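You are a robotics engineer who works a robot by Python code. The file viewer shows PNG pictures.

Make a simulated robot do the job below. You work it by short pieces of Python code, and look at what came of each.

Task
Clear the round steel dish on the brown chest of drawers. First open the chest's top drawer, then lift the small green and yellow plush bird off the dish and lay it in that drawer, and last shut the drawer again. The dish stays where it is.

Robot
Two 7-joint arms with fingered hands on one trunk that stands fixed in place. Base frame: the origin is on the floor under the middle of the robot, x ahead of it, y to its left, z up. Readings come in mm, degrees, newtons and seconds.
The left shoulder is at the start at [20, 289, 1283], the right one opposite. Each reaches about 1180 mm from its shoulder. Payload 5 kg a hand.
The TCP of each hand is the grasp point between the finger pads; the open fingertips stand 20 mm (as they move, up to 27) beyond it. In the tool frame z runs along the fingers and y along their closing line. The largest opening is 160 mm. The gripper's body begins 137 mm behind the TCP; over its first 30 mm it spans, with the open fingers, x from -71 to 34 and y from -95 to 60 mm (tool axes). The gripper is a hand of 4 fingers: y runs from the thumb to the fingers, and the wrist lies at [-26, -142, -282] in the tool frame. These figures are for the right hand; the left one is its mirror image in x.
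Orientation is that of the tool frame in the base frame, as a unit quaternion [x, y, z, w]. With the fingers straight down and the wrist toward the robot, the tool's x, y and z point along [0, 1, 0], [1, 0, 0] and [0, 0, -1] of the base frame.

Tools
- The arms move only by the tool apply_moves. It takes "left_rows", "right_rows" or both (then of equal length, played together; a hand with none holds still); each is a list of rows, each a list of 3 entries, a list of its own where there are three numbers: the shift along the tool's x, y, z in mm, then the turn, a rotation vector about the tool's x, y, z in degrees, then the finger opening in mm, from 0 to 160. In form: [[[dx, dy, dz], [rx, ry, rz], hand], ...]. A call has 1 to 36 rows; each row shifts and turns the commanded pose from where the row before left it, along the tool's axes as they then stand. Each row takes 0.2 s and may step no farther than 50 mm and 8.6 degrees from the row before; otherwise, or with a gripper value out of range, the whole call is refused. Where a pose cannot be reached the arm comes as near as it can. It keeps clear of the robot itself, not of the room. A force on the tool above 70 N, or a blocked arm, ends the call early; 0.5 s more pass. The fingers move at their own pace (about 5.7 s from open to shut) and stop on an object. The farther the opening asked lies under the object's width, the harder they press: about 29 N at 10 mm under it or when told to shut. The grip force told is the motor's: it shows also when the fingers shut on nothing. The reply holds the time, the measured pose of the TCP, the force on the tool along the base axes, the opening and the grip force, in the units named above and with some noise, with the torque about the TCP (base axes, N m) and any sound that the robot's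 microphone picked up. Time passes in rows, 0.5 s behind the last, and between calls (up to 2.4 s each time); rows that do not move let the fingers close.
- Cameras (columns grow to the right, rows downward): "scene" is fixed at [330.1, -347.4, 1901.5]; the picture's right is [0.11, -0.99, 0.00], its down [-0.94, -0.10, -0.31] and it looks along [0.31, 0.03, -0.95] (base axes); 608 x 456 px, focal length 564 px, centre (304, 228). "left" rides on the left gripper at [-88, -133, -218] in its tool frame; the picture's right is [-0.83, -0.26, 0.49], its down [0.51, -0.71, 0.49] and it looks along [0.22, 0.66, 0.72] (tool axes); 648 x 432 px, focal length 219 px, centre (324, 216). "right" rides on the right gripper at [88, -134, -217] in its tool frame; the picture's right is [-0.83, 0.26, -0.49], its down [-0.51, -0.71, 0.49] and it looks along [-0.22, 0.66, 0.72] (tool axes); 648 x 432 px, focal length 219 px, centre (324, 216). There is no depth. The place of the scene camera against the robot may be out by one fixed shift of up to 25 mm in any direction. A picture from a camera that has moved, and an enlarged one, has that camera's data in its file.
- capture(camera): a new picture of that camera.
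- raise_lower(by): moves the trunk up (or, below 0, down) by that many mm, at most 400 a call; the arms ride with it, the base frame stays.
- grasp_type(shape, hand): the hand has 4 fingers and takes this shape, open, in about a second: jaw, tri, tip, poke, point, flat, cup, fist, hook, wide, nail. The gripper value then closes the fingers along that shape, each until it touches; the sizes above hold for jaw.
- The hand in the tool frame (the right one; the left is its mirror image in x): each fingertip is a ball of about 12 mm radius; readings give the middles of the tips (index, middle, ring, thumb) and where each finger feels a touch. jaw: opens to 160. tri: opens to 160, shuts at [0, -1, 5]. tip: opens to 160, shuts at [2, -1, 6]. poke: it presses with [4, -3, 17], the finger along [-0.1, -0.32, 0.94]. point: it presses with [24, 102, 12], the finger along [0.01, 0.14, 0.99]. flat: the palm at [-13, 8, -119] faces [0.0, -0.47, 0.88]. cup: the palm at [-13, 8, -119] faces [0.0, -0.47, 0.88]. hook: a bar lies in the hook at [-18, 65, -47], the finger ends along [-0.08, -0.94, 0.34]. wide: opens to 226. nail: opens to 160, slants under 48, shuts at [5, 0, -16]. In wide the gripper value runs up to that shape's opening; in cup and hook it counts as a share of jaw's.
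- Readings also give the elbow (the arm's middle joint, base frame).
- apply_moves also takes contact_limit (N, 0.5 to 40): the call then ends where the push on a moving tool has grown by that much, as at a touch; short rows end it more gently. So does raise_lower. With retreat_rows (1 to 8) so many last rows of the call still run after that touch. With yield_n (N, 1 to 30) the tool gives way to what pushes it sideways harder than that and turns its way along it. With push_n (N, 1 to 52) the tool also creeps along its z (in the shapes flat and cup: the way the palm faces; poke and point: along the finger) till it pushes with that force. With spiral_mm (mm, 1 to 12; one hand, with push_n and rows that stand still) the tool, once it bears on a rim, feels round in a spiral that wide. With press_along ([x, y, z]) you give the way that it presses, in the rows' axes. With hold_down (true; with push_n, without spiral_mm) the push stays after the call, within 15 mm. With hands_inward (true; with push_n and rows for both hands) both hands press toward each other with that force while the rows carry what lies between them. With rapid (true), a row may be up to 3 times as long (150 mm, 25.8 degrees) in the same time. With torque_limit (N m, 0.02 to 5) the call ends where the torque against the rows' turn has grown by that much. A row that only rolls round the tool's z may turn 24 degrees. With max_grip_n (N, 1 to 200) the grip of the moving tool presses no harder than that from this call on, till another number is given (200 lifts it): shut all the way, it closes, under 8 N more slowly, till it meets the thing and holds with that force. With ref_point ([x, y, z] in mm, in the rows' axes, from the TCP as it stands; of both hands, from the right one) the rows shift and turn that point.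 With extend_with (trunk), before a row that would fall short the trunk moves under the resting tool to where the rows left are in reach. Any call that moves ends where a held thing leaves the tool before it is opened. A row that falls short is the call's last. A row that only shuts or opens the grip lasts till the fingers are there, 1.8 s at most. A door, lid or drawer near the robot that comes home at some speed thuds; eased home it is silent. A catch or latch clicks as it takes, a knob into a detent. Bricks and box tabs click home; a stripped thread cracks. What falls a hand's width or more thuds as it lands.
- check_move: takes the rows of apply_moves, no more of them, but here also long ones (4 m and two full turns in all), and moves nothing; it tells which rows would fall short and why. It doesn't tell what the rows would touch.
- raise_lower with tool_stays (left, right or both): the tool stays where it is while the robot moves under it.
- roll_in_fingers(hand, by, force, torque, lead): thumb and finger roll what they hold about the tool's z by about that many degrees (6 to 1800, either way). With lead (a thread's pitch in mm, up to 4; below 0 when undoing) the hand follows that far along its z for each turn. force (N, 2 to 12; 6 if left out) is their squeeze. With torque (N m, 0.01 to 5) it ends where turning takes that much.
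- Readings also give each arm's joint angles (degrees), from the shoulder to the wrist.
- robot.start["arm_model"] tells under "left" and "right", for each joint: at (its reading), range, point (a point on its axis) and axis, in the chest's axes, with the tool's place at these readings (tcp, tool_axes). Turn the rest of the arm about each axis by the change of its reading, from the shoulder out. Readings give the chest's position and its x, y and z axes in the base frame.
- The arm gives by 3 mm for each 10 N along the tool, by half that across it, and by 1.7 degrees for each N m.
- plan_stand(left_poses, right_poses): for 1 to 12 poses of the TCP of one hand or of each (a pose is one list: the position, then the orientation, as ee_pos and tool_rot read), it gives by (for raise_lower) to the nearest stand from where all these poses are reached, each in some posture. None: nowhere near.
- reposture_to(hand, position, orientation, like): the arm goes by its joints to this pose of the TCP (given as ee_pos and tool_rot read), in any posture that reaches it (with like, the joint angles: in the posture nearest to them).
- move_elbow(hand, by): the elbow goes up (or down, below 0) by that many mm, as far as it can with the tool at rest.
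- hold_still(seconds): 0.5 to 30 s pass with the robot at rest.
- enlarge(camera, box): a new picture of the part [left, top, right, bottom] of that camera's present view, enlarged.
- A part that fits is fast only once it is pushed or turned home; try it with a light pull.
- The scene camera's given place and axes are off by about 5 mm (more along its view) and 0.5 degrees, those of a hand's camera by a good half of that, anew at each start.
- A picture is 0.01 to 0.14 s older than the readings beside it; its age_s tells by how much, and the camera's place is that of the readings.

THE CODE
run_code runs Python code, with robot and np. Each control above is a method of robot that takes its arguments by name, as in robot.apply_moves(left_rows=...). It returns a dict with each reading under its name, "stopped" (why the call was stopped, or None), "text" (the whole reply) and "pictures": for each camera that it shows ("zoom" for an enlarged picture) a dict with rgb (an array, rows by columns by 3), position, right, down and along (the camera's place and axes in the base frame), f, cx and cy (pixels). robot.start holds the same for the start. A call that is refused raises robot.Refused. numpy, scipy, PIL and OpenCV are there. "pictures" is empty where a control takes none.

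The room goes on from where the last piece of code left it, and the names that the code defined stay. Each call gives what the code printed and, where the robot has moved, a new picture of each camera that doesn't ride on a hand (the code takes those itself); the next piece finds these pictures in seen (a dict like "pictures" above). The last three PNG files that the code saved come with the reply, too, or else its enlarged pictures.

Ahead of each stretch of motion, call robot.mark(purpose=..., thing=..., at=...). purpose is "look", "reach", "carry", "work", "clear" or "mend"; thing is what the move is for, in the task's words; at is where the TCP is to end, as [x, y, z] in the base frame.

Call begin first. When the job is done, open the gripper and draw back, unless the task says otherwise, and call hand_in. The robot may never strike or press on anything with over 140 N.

Request:
begin()

```text
The code runs in /workdir/runs/start0.
t: 0.0
left_ee_pos: [813.0, 26.1, 1089.7]
left_tool_rot: [0.707, 0.707, 0.0, -0.001]
left_ft_force: [-0.5, -0.1, -0.5]
left_torque: [-0.01, -0.02, -0.01]
left_finger_gap: 159.4
left_grip_force: 0.0
left_shape: jaw
left_fingertips: [[-11.7, 91.1, 5.1], [18.8, 91.7, 6.3], [48.2, 93.1, -0.2], [-0.6, -92.7, 3.2]]
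left_joint angles: [126.2, 9.2, 46.8, 83.7, 94.4, 46.6, -106.8]
left_elbow: [393.8, 337.4, 1525.9]
right_ee_pos: [545.0, -628.5, 1058.0]
right_tool_rot: [0.707, 0.707, 0.0, -0.002]
right_ft_force: [0.0, 1.4, 0.2]
right_torque: [0.0, 0.01, -0.01]
right_finger_gap: 159.5
right_grip_force: 0.1
right_shape: jaw
right_fingertips: [[11.5, 91.3, 4.8], [-18.7, 91.8, 5.6], [-47.8, 92.8, -0.6], [0.0, -93.0, 1.7]]
right_joint angles: [148.2, 9.4, -48.2, 114.8, -93.4, 41.1, 65.3]
right_elbow: [264.3, -385.4, 1644.2]
trunk travel left (down, up): [-285.0, 405.0]
chest position: [10.1, -4.1, 1282.6]
chest axes: [[1.0, -0.0002, -0.0077], [0.0002, 1.0, 0.0026], [0.0077, -0.0026, 1.0]]
at 0 s; pictures: scene
```

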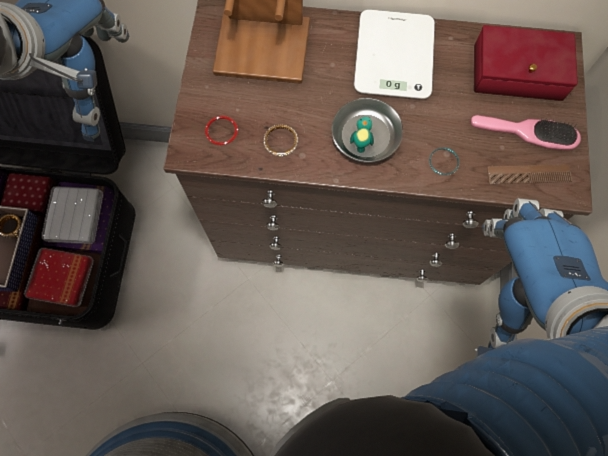

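```python
from PIL import Image
import json
print({k:v for k,v in robot.start.items() if k not in ('pictures',)})
def save(p,name,scale=1):
    im=Image.fromarray(p['rgb'])
    if scale!=1: im=im.resize((int(im.width*scale),int(im.height*scale)),Image.LANCZOS)
    im.save(name)
S0=robot.capture(camera='scene')['pictures']['scene']
L0=robot.capture(camera='left')['pictures']['left']
R0=robot.capture(camera='right')['pictures']['right']
save(S0,'s0.png',2);save(L0,'l0.png',2);save(R0,'r0.png',2)
for p in (S0,L0,R0): print({k:v for k,v in p.items() if k!='rgb'})
```

```text
{'stopped': None, 'text': 't: 0.0\nleft_ee_pos: [813.0, 26.1, 1089.7]\nleft_tool_rot: [0.707, 0.707, 0.0, -0.001]\nleft_ft_force: [-0.5, -0.1, -0.5]\nleft_torque: [-0.01, -0.02, -0.01]\nleft_finger_gap: 159.4\nleft_grip_force: 0.0\nleft_shape: jaw\nleft_fingertips: [[-11.7, 91.1, 5.1], [18.8, 91.7, 6.3], [48.2, 93.1, -0.2], [-0.6, -92.7, 3.2]]\nleft_joint angles: [126.2, 9.2, 46.8, 83.7, 94.4, 46.6, -106.8]\nleft_elbow: [393.8, 337.4, 1525.9]\nright_ee_pos: [545.0, -628.5, 1058.0]\nright_tool_rot: [0.707, 0.707, 0.0, -0.002]\nright_ft_force: [0.0, 1.4, 0.2]\nright_torque: [0.0, 0.01, -0.01]\nright_finger_gap: 159.5\nright_grip_force: 0.1\nright_shape: jaw\nright_fingertips: [[11.5, 91.3, 4.8], [-18.7, 91.8, 5.6], [-47.8, 92.8, -0.6], [0.0, -93.0, 1.7]]\nright_joint angles: [148.2, 9.4, -48.2, 114.8, -93.4, 41.1, 65.3]\nright_elbow: [264.3, -385.4, 1644.2]\ntrunk travel left (down, up): [-285.0, 405.0]\nchest position: [10.1, -4.1, 1282.6]\nchest axes: [[1.0, -0.0002, -0.0077], [0.0002, 1.0, 0.0026], [0.0077, -0.0026, 1.0]]', 't': 0.0, 'left_ee_pos': [813.0, 26.1, 1089.7], 'left_tool_rot': [0.707, 0.707, 0.0, -0.001], 'left_ft_force': [-0.5, -0.1, -0.5], 'left_torque': [-0.01, -0.02, -0.01], 'left_finger_gap':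 159.4, 'left_grip_force': 0.0, 'left_shape': 'jaw', 'left_fingertips': [[-11.7, 91.1, 5.1], [18.8, 91.7, 6.3], [48.2, 93.1, -0.2], [-0.6, -92.7, 3.2]], 'left_joint angles': [126.2, 9.2, 46.8, 83.7, 94.4, 46.6, -106.8], 'left_elbow': [393.8, 337.4, 1525.9], 'right_ee_pos': [545.0, -628.5, 1058.0], 'right_tool_rot': [0.707, 0.707, 0.0, -0.002], 'right_ft_force': [0.0, 1.4, 0.2], 'right_torque': [0.0, 0.01, -0.01], 'right_finger_gap': 159.5, 'right_grip_force': 0.1, 'right_shape': 'jaw', 'right_fingertips': [[11.5, 91.3, 4.8], [-18.7, 91.8, 5.6], [-47.8, 92.8, -0.6], [0.0, -93.0, 1.7]], 'right_joint angles': [148.2, 9.4, -48.2, 114.8, -93.4, 41.1, 65.3], 'right_elbow': [264.3, -385.4, 1644.2], 'trunk travel left (down, up)': [-285.0, 405.0], 'chest position': [10.1, -4.1, 1282.6], 'chest axes': [[1.0, -0.0002, -0.0077], [0.0002, 1.0, 0.0026], [0.0077, -0.0026, 1.0]], 'arm_model': {'left': {'at': [126.22, 9.19, 46.75, 83.65, 94.44, 46.64, -106.78], 'range': [[-66.0, 170.0], [-23.0, 147.0], [-147.0, 147.0], [2.0, 144.0], [-164.0, 164.0], [-115.0, 115.0], [-172.0, 172.0]], 'point': [[10.1, 211.6, 0.5], [10.1, 292.5, 0.3], [116.4, 314.1, 79.3], [381.7, 339.6, 247.1], [484.5, 255.7, 215.0], [649.3, 59.8, 99.8], [683.0, 59.6, 56.4]], 'axis': [[0.0, -1.0, 0.0026], [-0.597, 0.0021, 0.8022], [-0.7919, -0.1613, -0.5889], [0.3471, 0.6747, -0.6514], [-0.5868, 0.6981, 0.4103], [0.7562, 0.2914, 0.5859], [-0.6133, 0.0038, 0.7898]], 'slides': [False, False, False, False, False, False, False], 'tcp': [795.8, 32.0, -179.9], 'tool_axes': [[0.0001, 1.0, -0.0047], [0.9999, 0.0, 0.0145], [0.0145, -0.0047, -0.9999]]}, 'right': {'at': [148.22, 9.44, -48.18, 114.75, -93.37, 41.12, 65.3], 'range': [[-66.0, 170.0], [-23.0, 147.0], [-147.0, 147.0], [2.0, 144.0], [-164.0, 164.0], [-115.0, 115.0], [-172.0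, 172.0]], 'point': [[10.1, -204.8, 1.6], [10.1, -285.7, 1.8], [78.9, -307.4, 114.9], [257.1, -383.5, 363.2], [312.9, -478.7, 282.7], [381.6, -647.3, 69.1], [415.3, -647.6, 25.7]], 'axis': [[0.0, -1.0, 0.0026], [0.8541, -0.0014, -0.5201], [0.513, -0.1617, 0.843], [0.6934, 0.657, -0.2959], [0.2447, -0.601, -0.7609], [0.7173, -0.4158, 0.5591], [0.6133, -0.0039, -0.7898]], 'slides': [False, False, False, False, False, False, False], 'tcp': [528.1, -622.3, -210.9], 'tool_axes': [[0.0006, 1.0, -0.0044], [0.9999, -0.0006, 0.0145], [0.0145, -0.0044, -0.9999]]}}}
{'position': array([ 330.1, -347.4, 1901.5]), 'right': array([ 0.1061, -0.9944,  0.    ]), 'down': array([-0.9448, -0.1008, -0.3119]), 'along': array([ 0.3101,  0.0331, -0.9501]), 'f': 563.9, 'cx': 304.0, 'cy': 228.0, 'age_s': 0.059}
{'position': array([ 678.9,  -60.9, 1306.8]), 'right': array([-0.2588, -0.8344, -0.4865]), 'down': array([-0.7096,  0.506 , -0.4904]), 'along': array([ 0.6553,  0.2183, -0.7231]), 'f': 219.1, 'cx': 324.0, 'cy': 216.0, 'age_s': 0.022}
{'position': array([ 412.3, -540.8, 1275.4]), 'right': array([ 0.2586, -0.8358,  0.4843]), 'down': array([-0.7108, -0.5041, -0.4906]), 'along': array([ 0.6543, -0.2174, -0.7244]), 'f': 219.1, 'cx': 324.0, 'cy': 216.0, 'age_s': 0.033}
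at 0 s; pictures: s0.png, l0.png, r0.png
```

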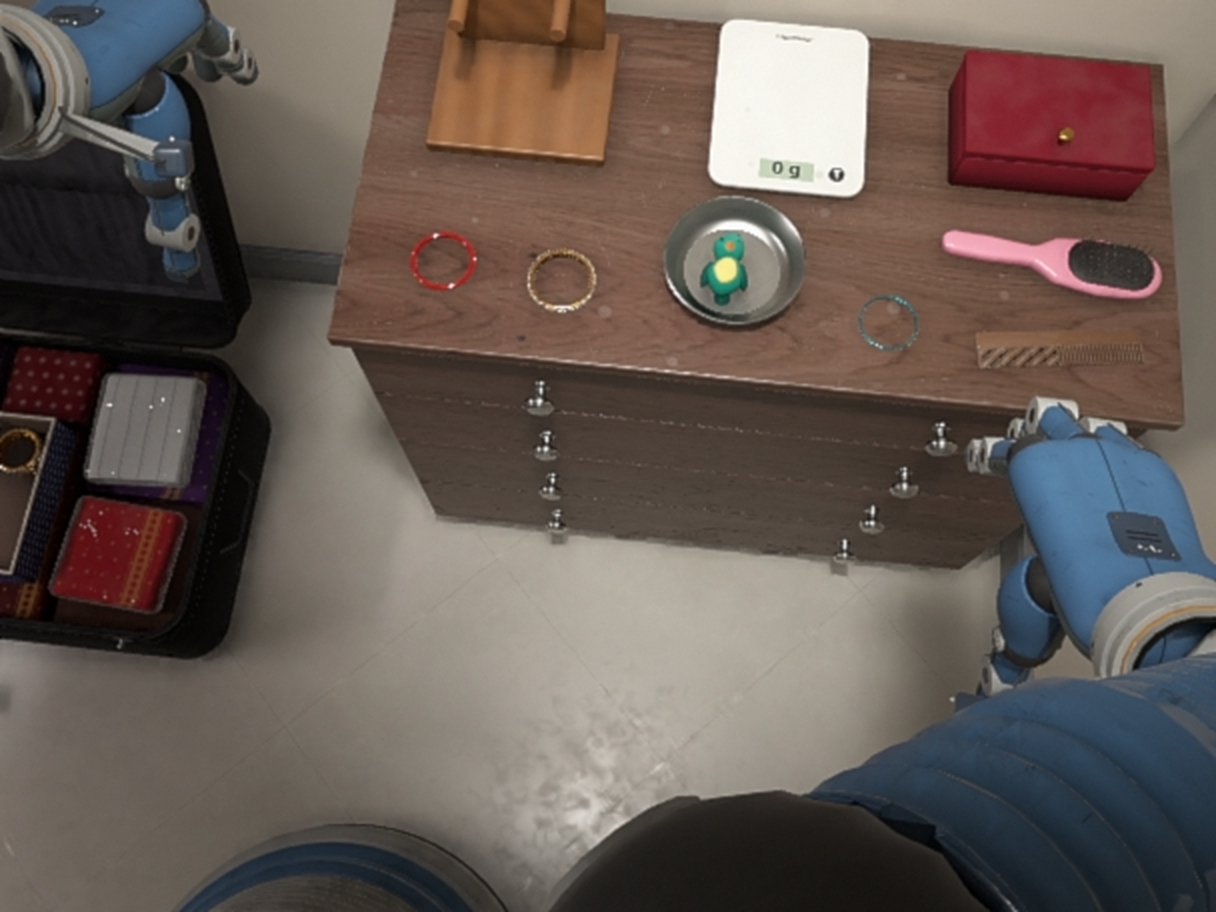

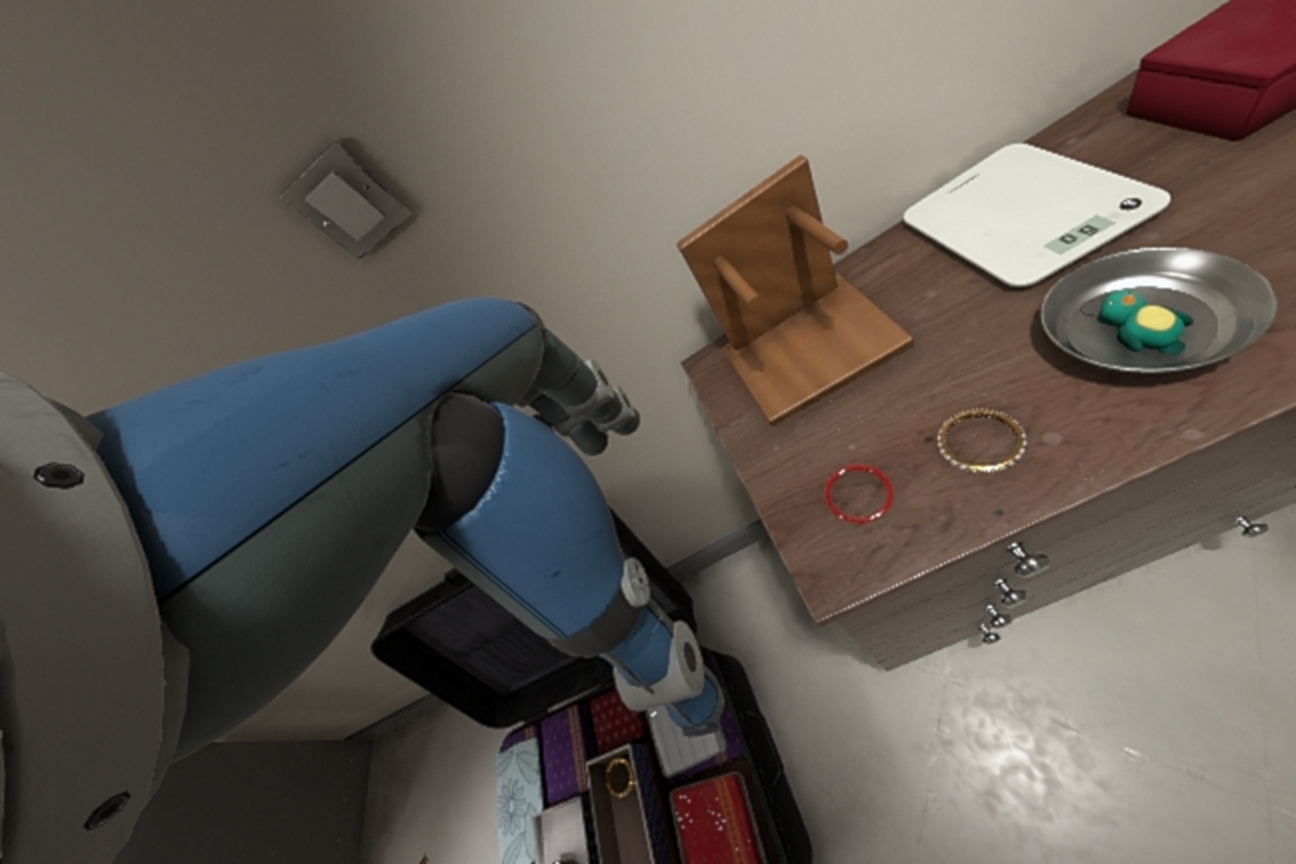

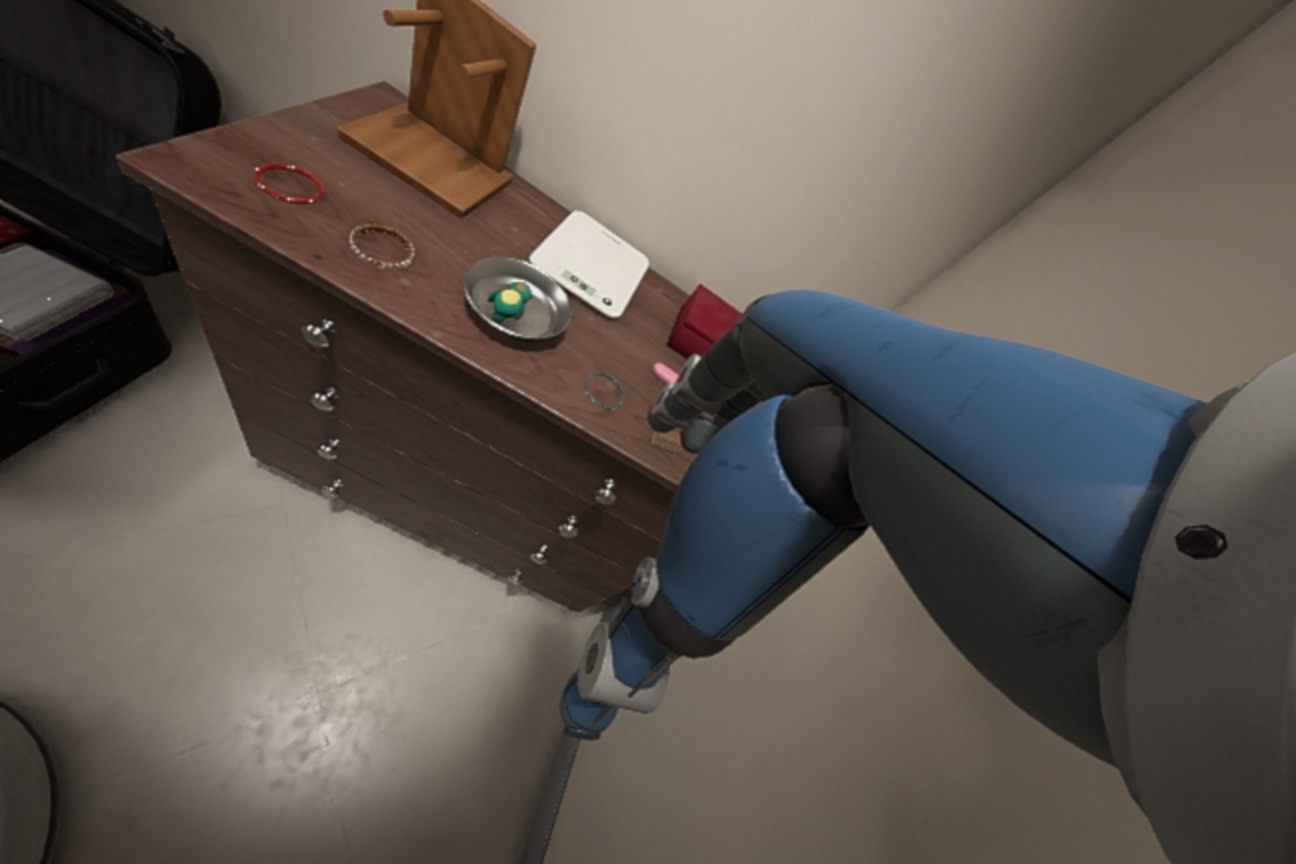

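```python
def ray(p,u,v):
    d=p['along']+p['right']*(u-p['cx'])/p['f']+p['down']*(v-p['cy'])/p['f']
    return np.array(p['position'],float),d/np.linalg.norm(d)
def tri(obs):
    A=np.zeros((3,3));b=np.zeros(3);rs=[ray(*o) for o in obs]
    for o,d in rs:
        M=np.eye(3)-np.outer(d,d);A+=M;b+=M@o
    X=np.linalg.solve(A,b)
    return X.round(1),[round(float(np.linalg.norm(np.cross(X-o,d))),1) for o,d in rs]
def proj(p,X):
    d=np.array(X,float)-p['position'];z=d@p['along']
    return np.array([p['cx']+p['f']*(d@p['right'])/z,p['cy']+p['f']*(d@p['down'])/z])
def onz(p,u,v,z):
    o,d=ray(p,u,v);return o+d*(z-o[2])/d[2]
def zoom(cam,box):
    return robot.enlarge(camera=cam,box=box)['pictures']['zoom']
print('knobL',tri([(S0,539/2,404/2),(L0,1031/2,565/2),(R0,316/2,335/2)]))
print('knobR',tri([(S0,940/2,446/2),(L0,1253/2,529/2),(R0,605/2,495/2)]))
print('corner',tri([(S0,330/2,340/2),(L0,817/2,618/2),(R0,118/2,155/2)]))
print('belly',tri([(S0,726/2,269/2),(L0,1155/2,318/2),(R0,511/2,297/2)]))
print('red',tri([(S0,443/2,261/2),(L0,859/2,493/2),(R0,289/2,183/2)]))
print('gold',tri([(S0,561/2,280/2),(L0,982/2,440/2),(R0,382/2,246/2)]))
Z1=zoom('scene',[320,90,420,165]);Z2=zoom('scene',[220,165,320,240]);Z3=zoom('scene',[420,185,520,260])
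for z in (Z1,Z2,Z3): print(z['rgb'].shape,z['f'],z['cx'],z['cy'])
save(Z1,'z1.png');save(Z2,'z2.png');save(Z3,'z3.png')
```

```text
knobL (array([ 778.4, -225.8,  694. ]), [5.7, 4.0, 2.7])
knobR (array([ 834.3, -672.9,  467.9]), [66.1, 152.0, 90.3])
corner (array([792.3,  -5.3, 795.1]), [6.3, 5.5, 1.0])
belly (array([ 898. , -416.4,  833.7]), [4.5, 2.8, 3.2])
red (array([ 891.7, -112.6,  800.6]), [5.9, 4.1, 2.5])
gold (array([ 881.2, -243.3,  803.2]), [5.9, 3.8, 3.4])
(456, 608, 3) 3428.6 -97.3 839.0
(456, 608, 3) 3428.6 510.7 383.0
(456, 608, 3) 3428.6 -705.3 261.4
at 0 s; pictures: z1.png, z2.png, z3.png
```

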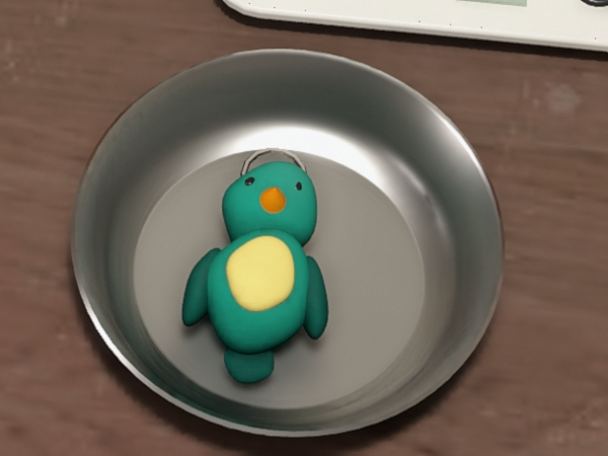

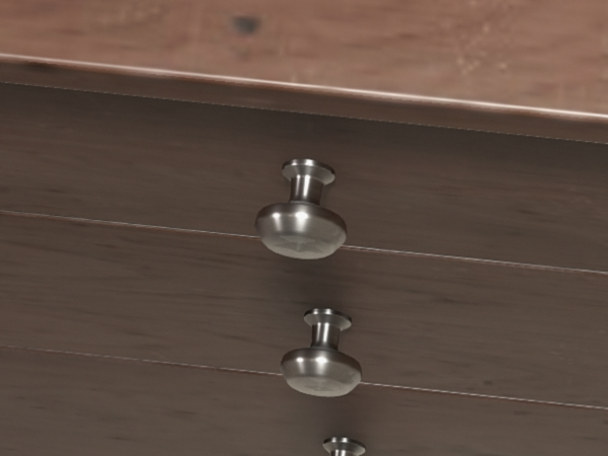

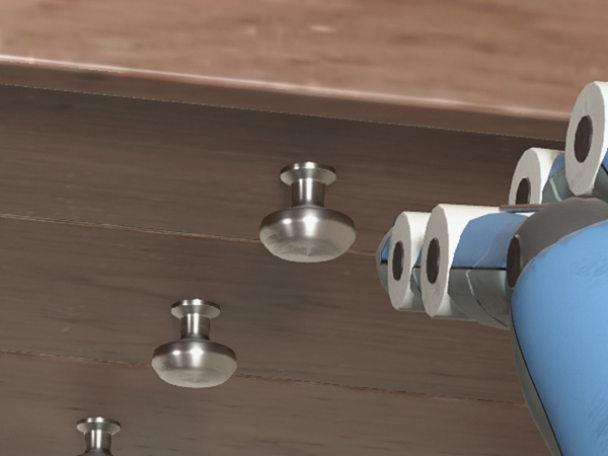

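```python
ZL1=zoom('left',[515,110,645,197]);ZL2=zoom('left',[460,245,568,317]);ZR1=zoom('right',[205,115,313,187]);ZR2=zoom('right',[105,130,213,202]);ZR3=zoom('right',[250,205,358,277])
Image.fromarray(np.hstack([ZL1['rgb'],ZR1['rgb']])).save('a.png')
Image.fromarray(np.hstack([ZL2['rgb'],ZR2['rgb']])).save('b.png')
save(ZR3,'c.png')
print(ZL1['rgb'].shape)
```

```text
(432, 648, 3)
at 0 s; pictures: a.png, b.png, c.png
```

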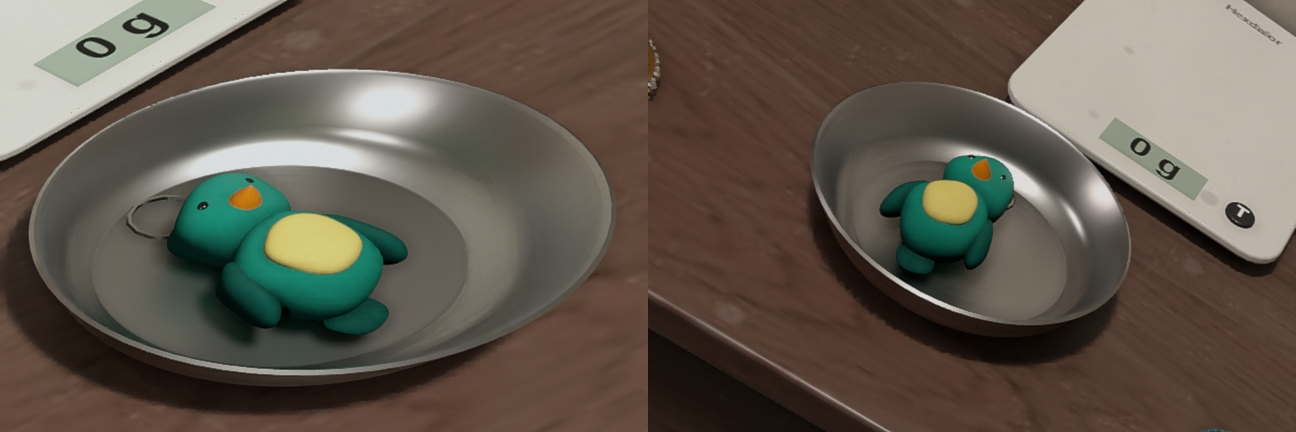

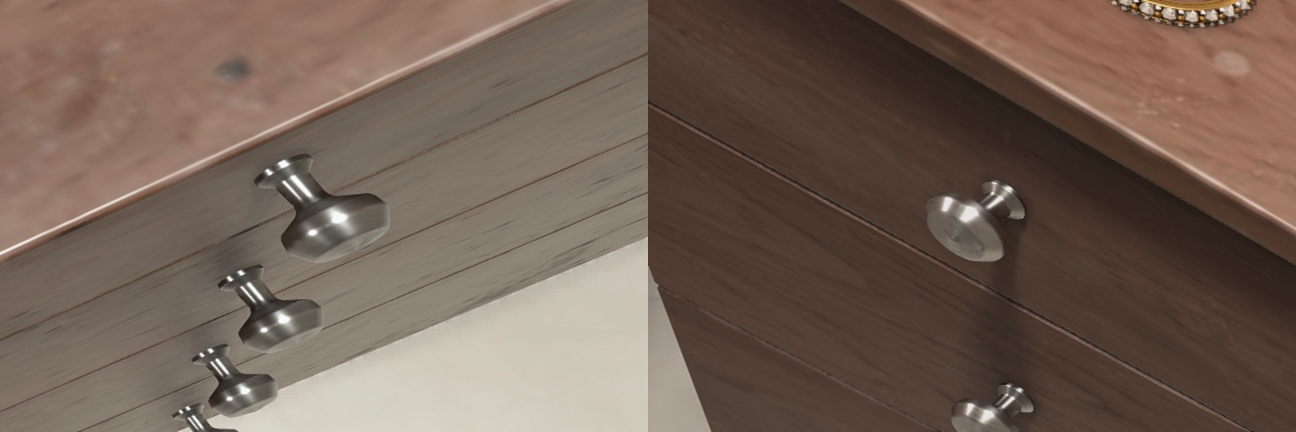

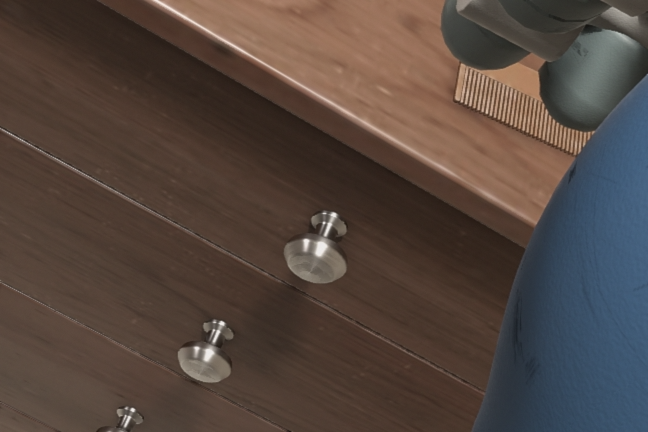

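```python
pts={
'knobface':[(Z2,299,243),(ZL2,354,245),(ZR2,957-648,237)],
'knobhead':[(Z2,301,229),(ZL2,336,227),(ZR2,965-648,228)],
'knobbase':[(Z2,308,171),(ZL2,283,170),(ZR2,1004-648,200)],
'knob2base':[(Z2,328,319),(ZL2,240,277),(ZR2,1015-648,398)],
'eyeL':[(Z1,249.5,181.5),(ZL1,203,206),(ZR1,971-648,157)],
'eyeR':[(Z1,299,186),(ZL1,249.5,180),(ZR1,1003-648,177)],
'belly':[(Z1,261,271),(ZL1,314,240),(ZR1,950-648,200)],
'tail':[(Z1,249,366),(ZL1,360,316),(ZR1,914-648,261)],
'wingLtip':[(Z1,189,322),(ZL1,272,322),(ZR1,884-648,213)],
'wingRtip':[(Z1,315,335),(ZL1,402,256),(ZR1,971-648,265)],
'corner':[(S0,330/2,340/2),(L0,817/2,618/2),(R0,118/2,155/2)],
'red':[(S0,443/2,261/2),(L0,859/2,493/2),(R0,289/2,183/2)],
'gold':[(S0,561/2,280/2),(L0,982/2,440/2),(R0,382/2,246/2)],
}
for k,o in pts.items():
    X,e=tri(o[1:]); oo,d=ray(*o[0]); off=(X-oo)-d*((X-oo)@d)
    print(k,tri(o),'hands',X,e,'sceneoff',off.round(1))
print('Rknob face',tri([(Z3,308,248),(ZR3,314,267)]),'head',tri([(Z3,308,233),(ZR3,315,258)]),'base',tri([(Z3,308,174),(ZR3,329,224)]))
print('Lknob S+R', [tri([pts[k][0],pts[k][2]]) for k in ('knobface','knobhead','knobbase')])
for u,v in [(330,340),(1184,420),(1163,64),(607,14)]: print(onz(S0,u/2,v/2,798))
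print('floor', onz(S0,437/2,515/2,0),onz(S0,960/2,568/2,0))
```

```text
knobface (array([ 771. , -226.6,  693.2]), [6.3, 3.9, 3.2]) hands [ 771.  -230.2  692.5] [1.2, 1.2] sceneoff [ 0.  -9.9 -1. ]
knobhead (array([ 777.3, -226.2,  693.2]), [5.9, 4.2, 2.8]) hands [ 777.6 -229.4  692.6] [1.8, 1.8] sceneoff [ 0.8 -9.1 -0.6]
knobbase (array([ 801. , -226.1,  692.6]), [6.1, 4.2, 3.0]) hands [ 801.2 -229.5  692. ] [1.7, 1.7] sceneoff [ 0.7 -9.5 -0.7]
knob2base (array([ 800.3, -225.7,  527.4]), [6.5, 4.9, 2.7]) hands [ 801.1 -229.   527.1] [2.1, 2.1] sceneoff [ 2.3 -9.6 -0.1]
eyeL (array([ 932.8, -409.6,  833.1]), [4.4, 3.0, 3.1]) hands [ 933.8 -412.5  831.9] [1.8, 1.8] sceneoff [ 0.3 -7.2  0.5]
eyeR (array([ 932.8, -426.8,  833.5]), [4.3, 3.1, 3.1]) hands [ 933.9 -429.7  832.2] [1.9, 1.9] sceneoff [ 0.4 -7.   0.7]
belly (array([ 897.4, -416.2,  835.1]), [4.6, 3.4, 3.3]) hands [ 898.3 -419.3  833.8] [2.1, 2.1] sceneoff [ 0.2 -7.6  0.6]
tail (array([ 872.6, -416.3,  812.8]), [4.9, 3.5, 3.2]) hands [ 873.8 -419.5  811.4] [1.9, 1.9] sceneoff [ 1.  -7.8  1. ]
wingLtip (array([ 883.7, -394. ,  818.5]), [4.9, 3.5, 3.3]) hands [ 884.5 -397.1  817.2] [2.0, 2.0] sceneoff [ 0.2 -8.   0.4]
wingRtip (array([ 883.2, -438.1,  819.7]), [4.9, 3.3, 3.4]) hands [ 884.4 -441.4  818.3] [1.7, 1.7] sceneoff [ 0.7 -8.1  1. ]
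corner (array([792.3,  -5.3, 795.1]), [6.3, 5.5, 1.0]) hands [792.9  -9.2 796.8] [2.1, 2.1] sceneoff [ 4.5 -8.8 -0.9]
red (array([ 891.7, -112.6,  800.6]), [5.9, 4.1, 2.5]) hands [ 890.9 -116.1  800.6] [1.3, 1.3] sceneoff [-0.6 -9.  -2.3]
gold (array([ 881.2, -243.3,  803.2]), [5.9, 3.8, 3.4]) hands [ 881.  -246.7  802.3] [1.6, 1.6] sceneoff [-0.9 -9.2 -1.4]
Rknob face (array([ 772.7, -684.4,  686.7]), [3.5, 3.5]) head (array([ 779.3, -684.3,  684.5]), [2.9, 2.9]) base (array([ 803.8, -684.8,  682.3]), [3.1, 3.1])
Lknob S+R [(array([ 779.9, -218.9,  673.3]), [1.7, 1.7]), (array([ 784.7, -219.2,  675.8]), [1.6, 1.6]), (array([ 809.3, -219. ,  674.6]), [1.8, 1.8])]
[ 7.88228034e+02 -5.08057230e-01  7.98000000e+02]
[ 793.08453278 -900.88620821  798.        ]
[1235.6516084 -899.6373494  798.       ]
[1236.88780043 -249.4459485   798.        ]
floor [811.34259602   4.00986971   0.        ] [ 813.46022   -904.1901789    0.       ]
at 0 s; pictures: none, as the robot has not moved
```

```python
from scipy.spatial.transform import Rotation as Rot, Slerp
from scipy.optimize import least_squares
OFF=np.array([0.5,-8.3,0.])
def cs(p):
    q=dict(p);q['position']=np.array(p['position'])+OFF;return q
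Z1c,Z2c,Z3c,S0c=cs(Z1),cs(Z2),cs(Z3),cs(S0)
print('Rknob face',tri([(Z3c,308,248),(ZR3,314,267)]),'base',tri([(Z3c,308,174),(ZR3,329,224)]))
rim=[(Z1c,[(71,240),(285,49),(504,245),(295,436),(130,108),(445,112),(120,360)]),
     (ZL1,[(29,230),(340,69),(616,205),(260,374),(150,103),(520,108)]),
     (ZR1,[(811-648,165),(915-648,82),(1131-648,250),(1025-648,324)])]
def res(x,obs):
    return [np.linalg.norm(onz(p,u,v,x[2])[:2]-x[:2])-x[3] for p,l in obs for u,v in l]
r=least_squares(res,[905,-430,825,74],args=(rim,));print('rim',r.x.round(1),np.round(r.fun,1))
bot=[(Z1c,[(134,270),(425,280),(280,409),(200,168),(370,180)]),(ZL1,[(93,265),(468,255),(300,166),(400,183)]),(ZR1,[(1067-648,270),(1030-648,205)])]
r=least_squares(res,[905,-430,803,50],args=(bot,));print('bottom',r.x.round(1),np.round(r.fun,1))
for k,o in pts.items(): print(k,tri([(cs(o[0][0]),)+o[0][1:]]+o[1:]))
for n,(u,v) in dict(bodyL=(208,288),bodyR=(308,295),wingL=(183,305),wingR=(328,310),bodybot=(252,353),neck=(266,235),headtop=(272,162),headL=(223,205),headR=(317,212),tailend=(248,383)).items(): print(n,onz(Z1c,u,v,819).round(1))
def Rm(y,z):
    z=np.array(z,float);z/=np.linalg.norm(z);y=np.array(y,float);y-=z*(y@z);y/=np.linalg.norm(y);return np.column_stack([np.cross(y,z),y,z])
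def pose(p,R): return [float(a) for a in p]+[float(a) for a in Rot.from_matrix(R).as_quat()]
for roll in (0,30,45,60,90,120):
    a=np.radians(roll);R=Rm([0,-np.sin(a),np.cos(a)],[1,0,0])
    print(roll,robot.plan_stand(left_poses=[pose([780,-229,692],R),pose([530,-229,692],R)])['text'])
for yaw in (-95,-80,-60,60,85):
    a=np.radians(yaw);R=Rm([np.cos(a),np.sin(a),0],[0,0,-1])
    print(yaw,robot.plan_stand(right_poses=[pose([900,-421,820],R),pose([900,-421,900],R),pose([700,-450,645],R)])['text'])
```

```text
Rknob face (array([ 770.4, -687.1,  692.2]), [0.5, 0.5]) base (array([ 801.4, -687.5,  687.6]), [0.9, 0.9])
rim [ 915.  -428.5  829.    75.7] [-0.1 -0.8 -0.1  0.4 -1.5  0.2  0.3  0.3  1.9 -0.2 -1.1  2.9 -1.2  2.1
 -1.2 -2.2  0.4]
bottom [ 913.9 -428.7  800.6   51.8] [ 0.2  0.2 -0.3  0.1  0.2  1.2 -1.   2.2  2.1 -1.8 -3.1]
knobface (array([ 771.2, -229.6,  692.7]), [1.2, 1.3, 1.3])
knobhead (array([ 777.6, -229.1,  692.7]), [0.6, 2.0, 1.6])
knobbase (array([ 801.2, -229. ,  692.1]), [0.8, 1.9, 1.5])
knob2base (array([ 800.6, -228.6,  526.9]), [1.4, 2.8, 1.5])
eyeL (array([ 933.9, -412.9,  831.7]), [0.6, 1.6, 1.9])
eyeR (array([ 933.9, -430.2,  832. ]), [0.8, 1.8, 2.0])
belly (array([ 898.3, -419.6,  833.7]), [0.4, 2.0, 2.2])
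tail (array([ 873.5, -419.7,  811.4]), [0.7, 2.1, 1.7])
wingLtip (array([ 884.6, -397.2,  817.2]), [0.2, 1.9, 2.0])
wingRtip (array([ 884.2, -441.5,  818.3]), [0.4, 1.9, 1.6])
corner (array([791.9,  -8.8, 796.3]), [2.4, 3.3, 1.0])
red (array([ 891.7, -115.6,  800.5]), [1.4, 1.1, 1.8])
gold (array([ 881.7, -246.3,  802.4]), [1.4, 1.4, 2.1])
bodyL [ 897.6 -402.9  819. ]
bodyR [ 898.6 -438.   819. ]
wingL [ 890.1 -394.7  819. ]
wingR [ 893.5 -445.3  819. ]
bodybot [ 874.1 -420.1  819. ]
neck [ 920.5 -421.6  819. ]
headtop [ 949.6 -421.6  819. ]
headL [ 930.7 -405.6  819. ]
headR [ 931.4 -438.9  819. ]
tailend [ 862.5 -419.6  819. ]
0 by: None
30 by: -200.0
45 by: -200.0
60 by: -200.0
90 by: -200.0
120 by: -200.0
-95 by: None
-80 by: None
-60 by: -100.0
60 by: None
85 by: None
at 0 s; pictures: scene
```

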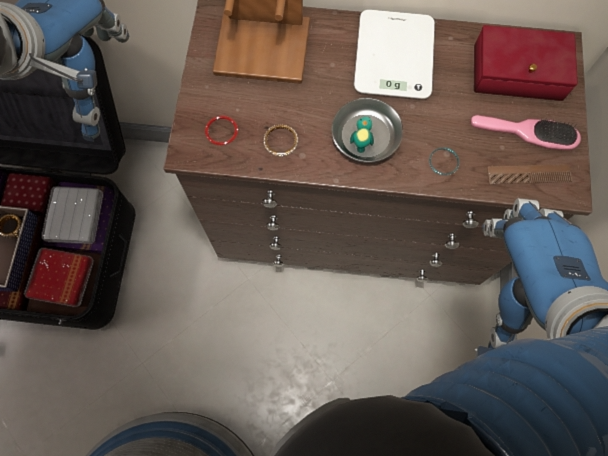

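```python
AM=robot.start['arm_model']
def fk(side,q,chest=None,axes=None):
    m=AM[side];R=np.eye(3);t=np.zeros(3);P=[]
    for i in range(7):
        p=np.array(m['point'][i]);a=np.array(m['axis'][i]);a=a/np.linalg.norm(a)
        P.append(R@p+t)
        Ri=Rot.from_rotvec(a*np.radians(q[i]-m['at'][i])).as_matrix()
        t=R@(p-Ri@p)+t;R=R@Ri
    C=np.array(robot.start['chest axes'] if axes is None else axes).T;c=np.array(robot.start['chest position'] if chest is None else chest)
    return C@(R@np.array(m['tcp'])+t)+c,C@R@np.array(m['tool_axes']).T,[C@p+c for p in P]
print(fk('left',AM['left']['at'])[:2]); print(fk('right',AM['right']['at'])[0])
def Rb(yaw,tilt):
    a=np.radians(yaw);R=Rm([np.cos(a),np.sin(a),0],[0,0,-1])
    ax=R[:,1]*(1 if yaw<0 else -1)
    return Rot.from_rotvec(ax*np.radians(tilt)).as_matrix()@R
for yaw in (-92,-80,-70,80,88):
  for tilt in (0,10,15,20,30):
    R=Rb(yaw,tilt);w=np.array([900,-421,820])+R@np.array([-26,-142,-282])
    print(yaw,tilt,R[:,2].round(2),round(np.linalg.norm(w-[20,-289,1083])),robot.plan_stand(right_poses=[pose([900,-421,820],R),pose([900,-421,900],R),pose([700,-450,645],R)])['text'])
for roll in (30,45,60,90,120):
  for dn in (0,15,30):
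    a=np.radians(roll);R=Rot.from_euler('y',dn,degrees=True).as_matrix()@Rm([0,-np.sin(a),np.cos(a)],[1,0,0]);w=np.array([780,-229,692])+R@np.array([26,-142,-282])
    print(roll,dn,round(np.linalg.norm(w-[20,289,1083])),robot.plan_stand(left_poses=[pose([780,-229,692],R),pose([530,-229,692],R)])['text'])
```

```text
(array([ 804.52117,   28.20858, 1096.65554]), array([[ 2.63810000e-04,  1.00001165e+00,  6.79983000e-03],
       [ 1.00001220e+00, -2.37680000e-04, -2.10316000e-03],
       [-2.10077000e-03,  6.80077000e-03, -1.00002387e+00]]))
[ 536.45161 -625.95728 1066.01565]
-92 0 [ 0.  0. -1.] 859 by: None
-92 10 [ 0.17 -0.01 -0.98] 811 by: -100.0
-92 15 [ 0.26 -0.01 -0.97] 787 by: -100.0
-92 20 [ 0.34 -0.01 -0.94] 764 by: -100.0
-92 30 [ 0.5  -0.02 -0.87] 722 by: -100.0
-80 0 [ 0.  0. -1.] 830 by: None
-80 10 [ 0.17  0.03 -0.98] 782 by: -100.0
-80 15 [ 0.25  0.04 -0.97] 759 by: -100.0
-80 20 [ 0.34  0.06 -0.94] 736 by: -100.0
-80 30 [ 0.49  0.09 -0.87] 695 by: -100.0
-70 0 [ 0.  0. -1.] 807 by: -100.0
-70 10 [ 0.16  0.06 -0.98] 762 by: -100.0
-70 15 [ 0.24  0.09 -0.97] 740 by: -100.0
-70 20 [ 0.32  0.12 -0.94] 719 by: -100.0
-70 30 [ 0.47  0.17 -0.87] 681 by: -100.0
80 0 [ 0.  0. -1.] 923 by: None
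80 10 [ 0.17 -0.03 -0.98] 875 by: None
80 15 [ 0.25 -0.04 -0.97] 850 by: None
80 20 [ 0.34 -0.06 -0.94] 826 by: None
80 30 [ 0.49 -0.09 -0.87] 780 by: -100.0
88 0 [ 0.  0. -1.] 942 by: None
88 10 [ 0.17 -0.01 -0.98] 895 by: None
88 15 [ 0.26 -0.01 -0.97] 871 by: None
88 20 [ 0.34 -0.01 -0.94] 848 by: None
88 30 [ 0.5  -0.02 -0.87] 803 by: -100.0
30 0 812 by: -200.0
30 15 756 by: -200.0
30 30 715 by: -200.0
45 0 782 by: -200.0
45 15 731 by: -200.0
45 30 698 by: -200.0
60 0 753 by: -200.0
60 15 710 by: -200.0
60 30 688 by: -200.0
90 0 709 by: -200.0
90 15 687 by: -200.0
90 30 688 by: -200.0
120 0 695 by: -200.0
120 15 693 by: -200.0
120 30 715 by: -200.0
at 0 s; pictures: scene
```

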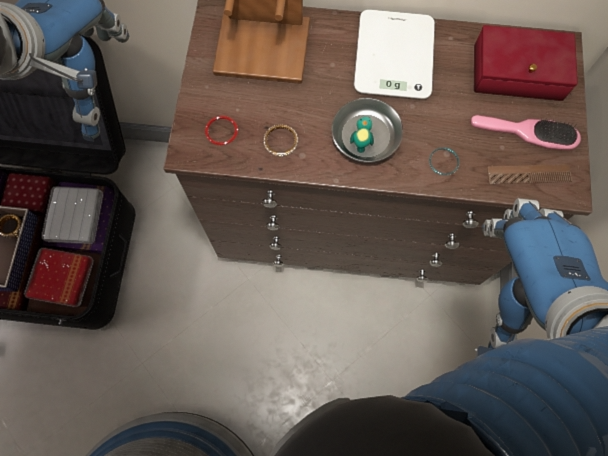

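```python
robot.mark(purpose='reach',thing="left knob of the chest's top drawer",at=[780,-229,692])
st=robot.raise_lower(by=-200)
st=robot.grasp_type(shape='tri',hand='left')
print(st['text'])
def cur(side): return np.array(st[side+'_ee_pos'],float),Rot.from_quat(st[side+'_tool_rot']).as_matrix()
def to_rows(P,Rs,G):
    rows=[]
    for i in range(1,len(P)):
        rows.append([[round(float(a),3) for a in Rs[i-1].T@(P[i]-P[i-1])],[round(float(a),3) for a in Rot.from_matrix(Rs[i-1].T@Rs[i]).as_rotvec(degrees=True)],float(G[i])])
    return rows
def ease(n,a=0.25):
    t=(np.arange(n)+0.5)/n;v=np.minimum(1,np.minimum(t/a,(1-t)/a));s=np.r_[0,np.cumsum(v)];return s/s[-1]
def bez(C,s):
    C=np.array(C,float);T=np.linspace(0,1,400);Q=[]
    for t in T:
        c=C.copy()
        while len(c)>1:c=c[:-1]*(1-t)+c[1:]*t
        Q.append(c[0])
    Q=np.array(Q);L=np.r_[0,np.cumsum(np.linalg.norm(np.diff(Q,axis=0),axis=1))];L/=L[-1]
    return np.column_stack([np.interp(s,L,Q[:,k]) for k in range(3)])
def path(side,ctrl,R1,g,n,r0=0,r1=1,start=None):
    p,R=cur(side) if start is None else start
    s=ease(n);P=bez([p]+list(ctrl),s)
    if R1 is None:R1=R
    Rs=Slerp([0,1],Rot.from_matrix([R,R1]))(np.clip((s-r0)/(r1-r0),0,1)).as_matrix()
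    return P,Rs,[g]*(n+1)
def boxdist(X,lo,hi): return np.linalg.norm(np.maximum(0,np.maximum(np.array(lo)-X,X-np.array(hi))),axis=-1)
HL=np.array([[x,y,z] for x in np.linspace(-39,80,5) for y in np.linspace(-107,117,7) for z in np.linspace(-206,27,7)]+[[-88,-133,-218],[26,-142,-282]])
RK=Rm([0,-1,0],[1,0,0])
P,Rs,G=path('left',[[660,26,870],[600,-200,700],[715,-229,692.5]],RK,56,22)
print([round(boxdist(HL@R.T+p,[788,-910,0],[1240,-7,802]).min()) for p,R in zip(P,Rs)])
rows=to_rows(P,Rs,G);print(max(np.linalg.norm(r[0]) for r in rows),max(np.linalg.norm(r[1]) for r in rows))
print(robot.check_move(left_rows=rows)['text'])
save(robot.capture(camera='left')['pictures']['left'],'l1.png',2)
```

```text
t: 4.1
left_ee_pos: [811.5, 26.6, 889.4]
left_tool_rot: [0.707, 0.707, 0.0, -0.002]
left_ft_force: [0.4, 0.3, 0.3]
left_torque: [-0.02, 0.0, 0.0]
left_finger_gap: 159.8
left_grip_force: 0.1
left_shape: tri
left_fingertips: [[-15.6, 92.5, 5.1], [14.2, 91.9, 6.5], [45.5, -10.7, -80.2], [-0.6, -92.7, 3.2]]
left_joint angles: [126.1, 9.1, 46.8, 83.3, 94.6, 46.8, -107.0]
left_elbow: [394.6, 333.5, 1328.3]
right_ee_pos: [544.5, -626.0, 860.4]
right_tool_rot: [0.707, 0.707, 0.0, -0.002]
right_ft_force: [-0.3, -0.5, -0.2]
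right_torque: [-0.03, 0.02, -0.01]
right_finger_gap: 159.5
right_grip_force: 0.1
right_shape: jaw
right_fingertips: [[11.5, 91.3, 4.8], [-18.7, 91.8, 5.6], [-47.8, 92.8, -0.6], [0.0, -93.0, 1.7]]
right_joint angles: [148.1, 9.5, -48.1, 114.5, -93.6, 41.1, 65.6]
right_elbow: [265.3, -387.8, 1443.2]
trunk travel left (down, up): [-85.0, 605.0]
chest position: [7.7, -2.9, 1083.4]
chest axes: [[1.0, 0.0, -0.0075], [0.0, 1.0, 0.0027], [0.0075, -0.0027, 1.0]]
[60, 60, 58, 55, 50, 46, 38, 32, 27, 19, 22, 28, 35, 43, 47, 54, 56, 58, 57, 53, 50, 47, 46]
25.56641666327137 7.252692327680805
every row is in reach
left fingertips at the last pose, as now bent (base frame): [[720.0, -321.0, 678.0], [721.0, -321.0, 709.0], [635.0, -218.0, 739.0], [718.0, -136.0, 694.0]]
at 4 s; pictures: scene, l1.png
```

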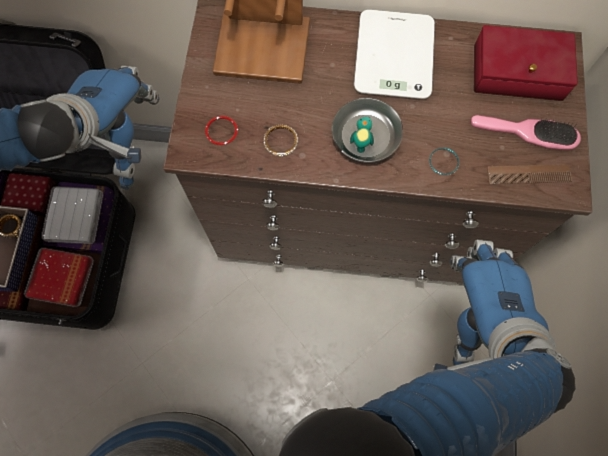

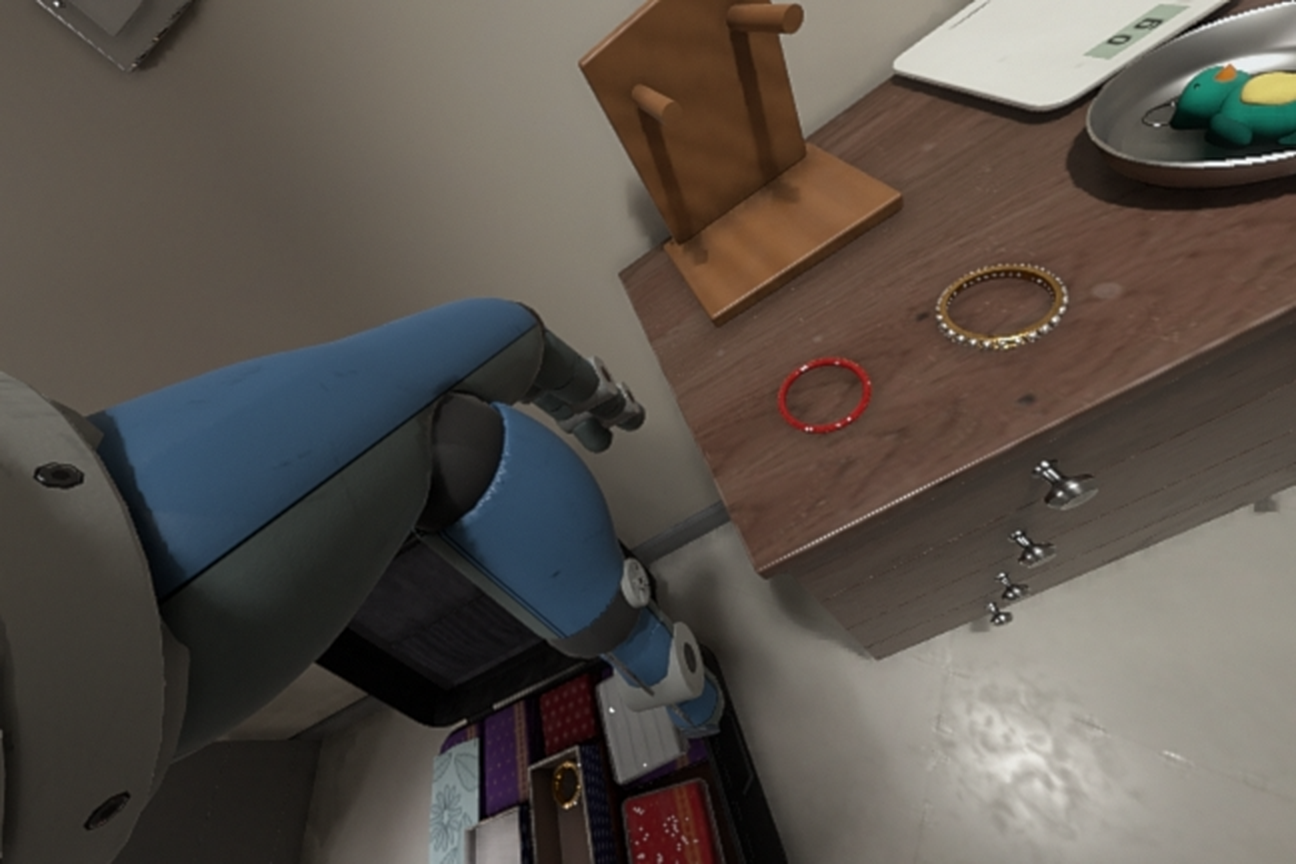

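```python
P,Rs,G=path('left',[[640,26,890],[590,-215,700],[730,-229.3,692.5]],RK,54,22,r1=0.97)
print([round(boxdist(HL@R.T+p,[788,-910,0],[1240,-7,802]).min()) for p,R in zip(P,Rs)])
rows=to_rows(P,Rs,G)
c=robot.check_move(left_rows=rows)['text'];print(c)
if c.startswith('every row'):
    st=robot.apply_moves(left_rows=rows);print(st['text'])
    L2=robot.capture(camera='left')['pictures']['left'];save(L2,'l2.png',2)
    Z4=zoom('scene',[205,165,335,262]);save(Z4,'z4.png')
    print(proj(L2,[771.2,-229.6,692.7])*2,proj(L2,[801.2,-229,692.3])*2)
```

```text
[60, 60, 59, 57, 55, 52, 48, 42, 40, 32, 36, 42, 48, 54, 57, 61, 60, 58, 54, 48, 41, 33, 31]
every row is in reach
left fingertips at the last pose, as now bent (base frame): [[735.0, -321.0, 679.0], [736.0, -321.0, 710.0], [650.0, -218.0, 739.0], [733.0, -136.0, 694.0]]
t: 9.9
left_ee_pos: [730.1, -228.9, 692.6]
left_tool_rot: [0.707, 0.003, 0.707, 0.001]
left_ft_force: [-0.2, 0.4, -0.2]
left_torque: [0.01, 0.0, -0.02]
left_finger_gap: 54.4
left_grip_force: 0.0
left_shape: tri
left_fingertips: [[-14.3, 39.2, 5.9], [15.2, 40.2, 6.1], [44.8, -10.4, -87.6], [0.4, -41.2, 4.0]]
left_joint angles: [88.7, -12.2, 37.9, 87.5, -21.2, 74.3, -124.7]
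left_elbow: [453.4, 174.1, 1050.0]
right_ee_pos: [544.3, -627.2, 859.8]
right_tool_rot: [0.707, 0.707, 0.0, -0.002]
right_ft_force: [0.5, -0.3, -0.5]
right_torque: [0.01, -0.01, 0.0]
right_finger_gap: 159.5
right_grip_force: 0.1
right_shape: jaw
right_fingertips: [[11.5, 91.3, 4.8], [-18.7, 91.8, 5.6], [-47.8, 92.8, -0.6], [0.0, -93.0, 1.7]]
right_joint angles: [148.1, 9.4, -47.9, 114.6, -93.4, 40.9, 65.6]
right_elbow: [272.9, -385.1, 1440.7]
left joints allow a turn about the tool's z of: [50.0, -80.0]
trunk travel left (down, up): [-85.0, 605.0]
chest position: [6.3, -3.7, 1082.9]
chest axes: [[1.0, 0.0, -0.0069], [0.0, 1.0, 0.0041], [0.0069, -0.0041, 1.0]]
[674.70383359 541.84561185] [693.87652086 555.0594507 ]
at 10 s; pictures: scene, l2.png, z4.png
```

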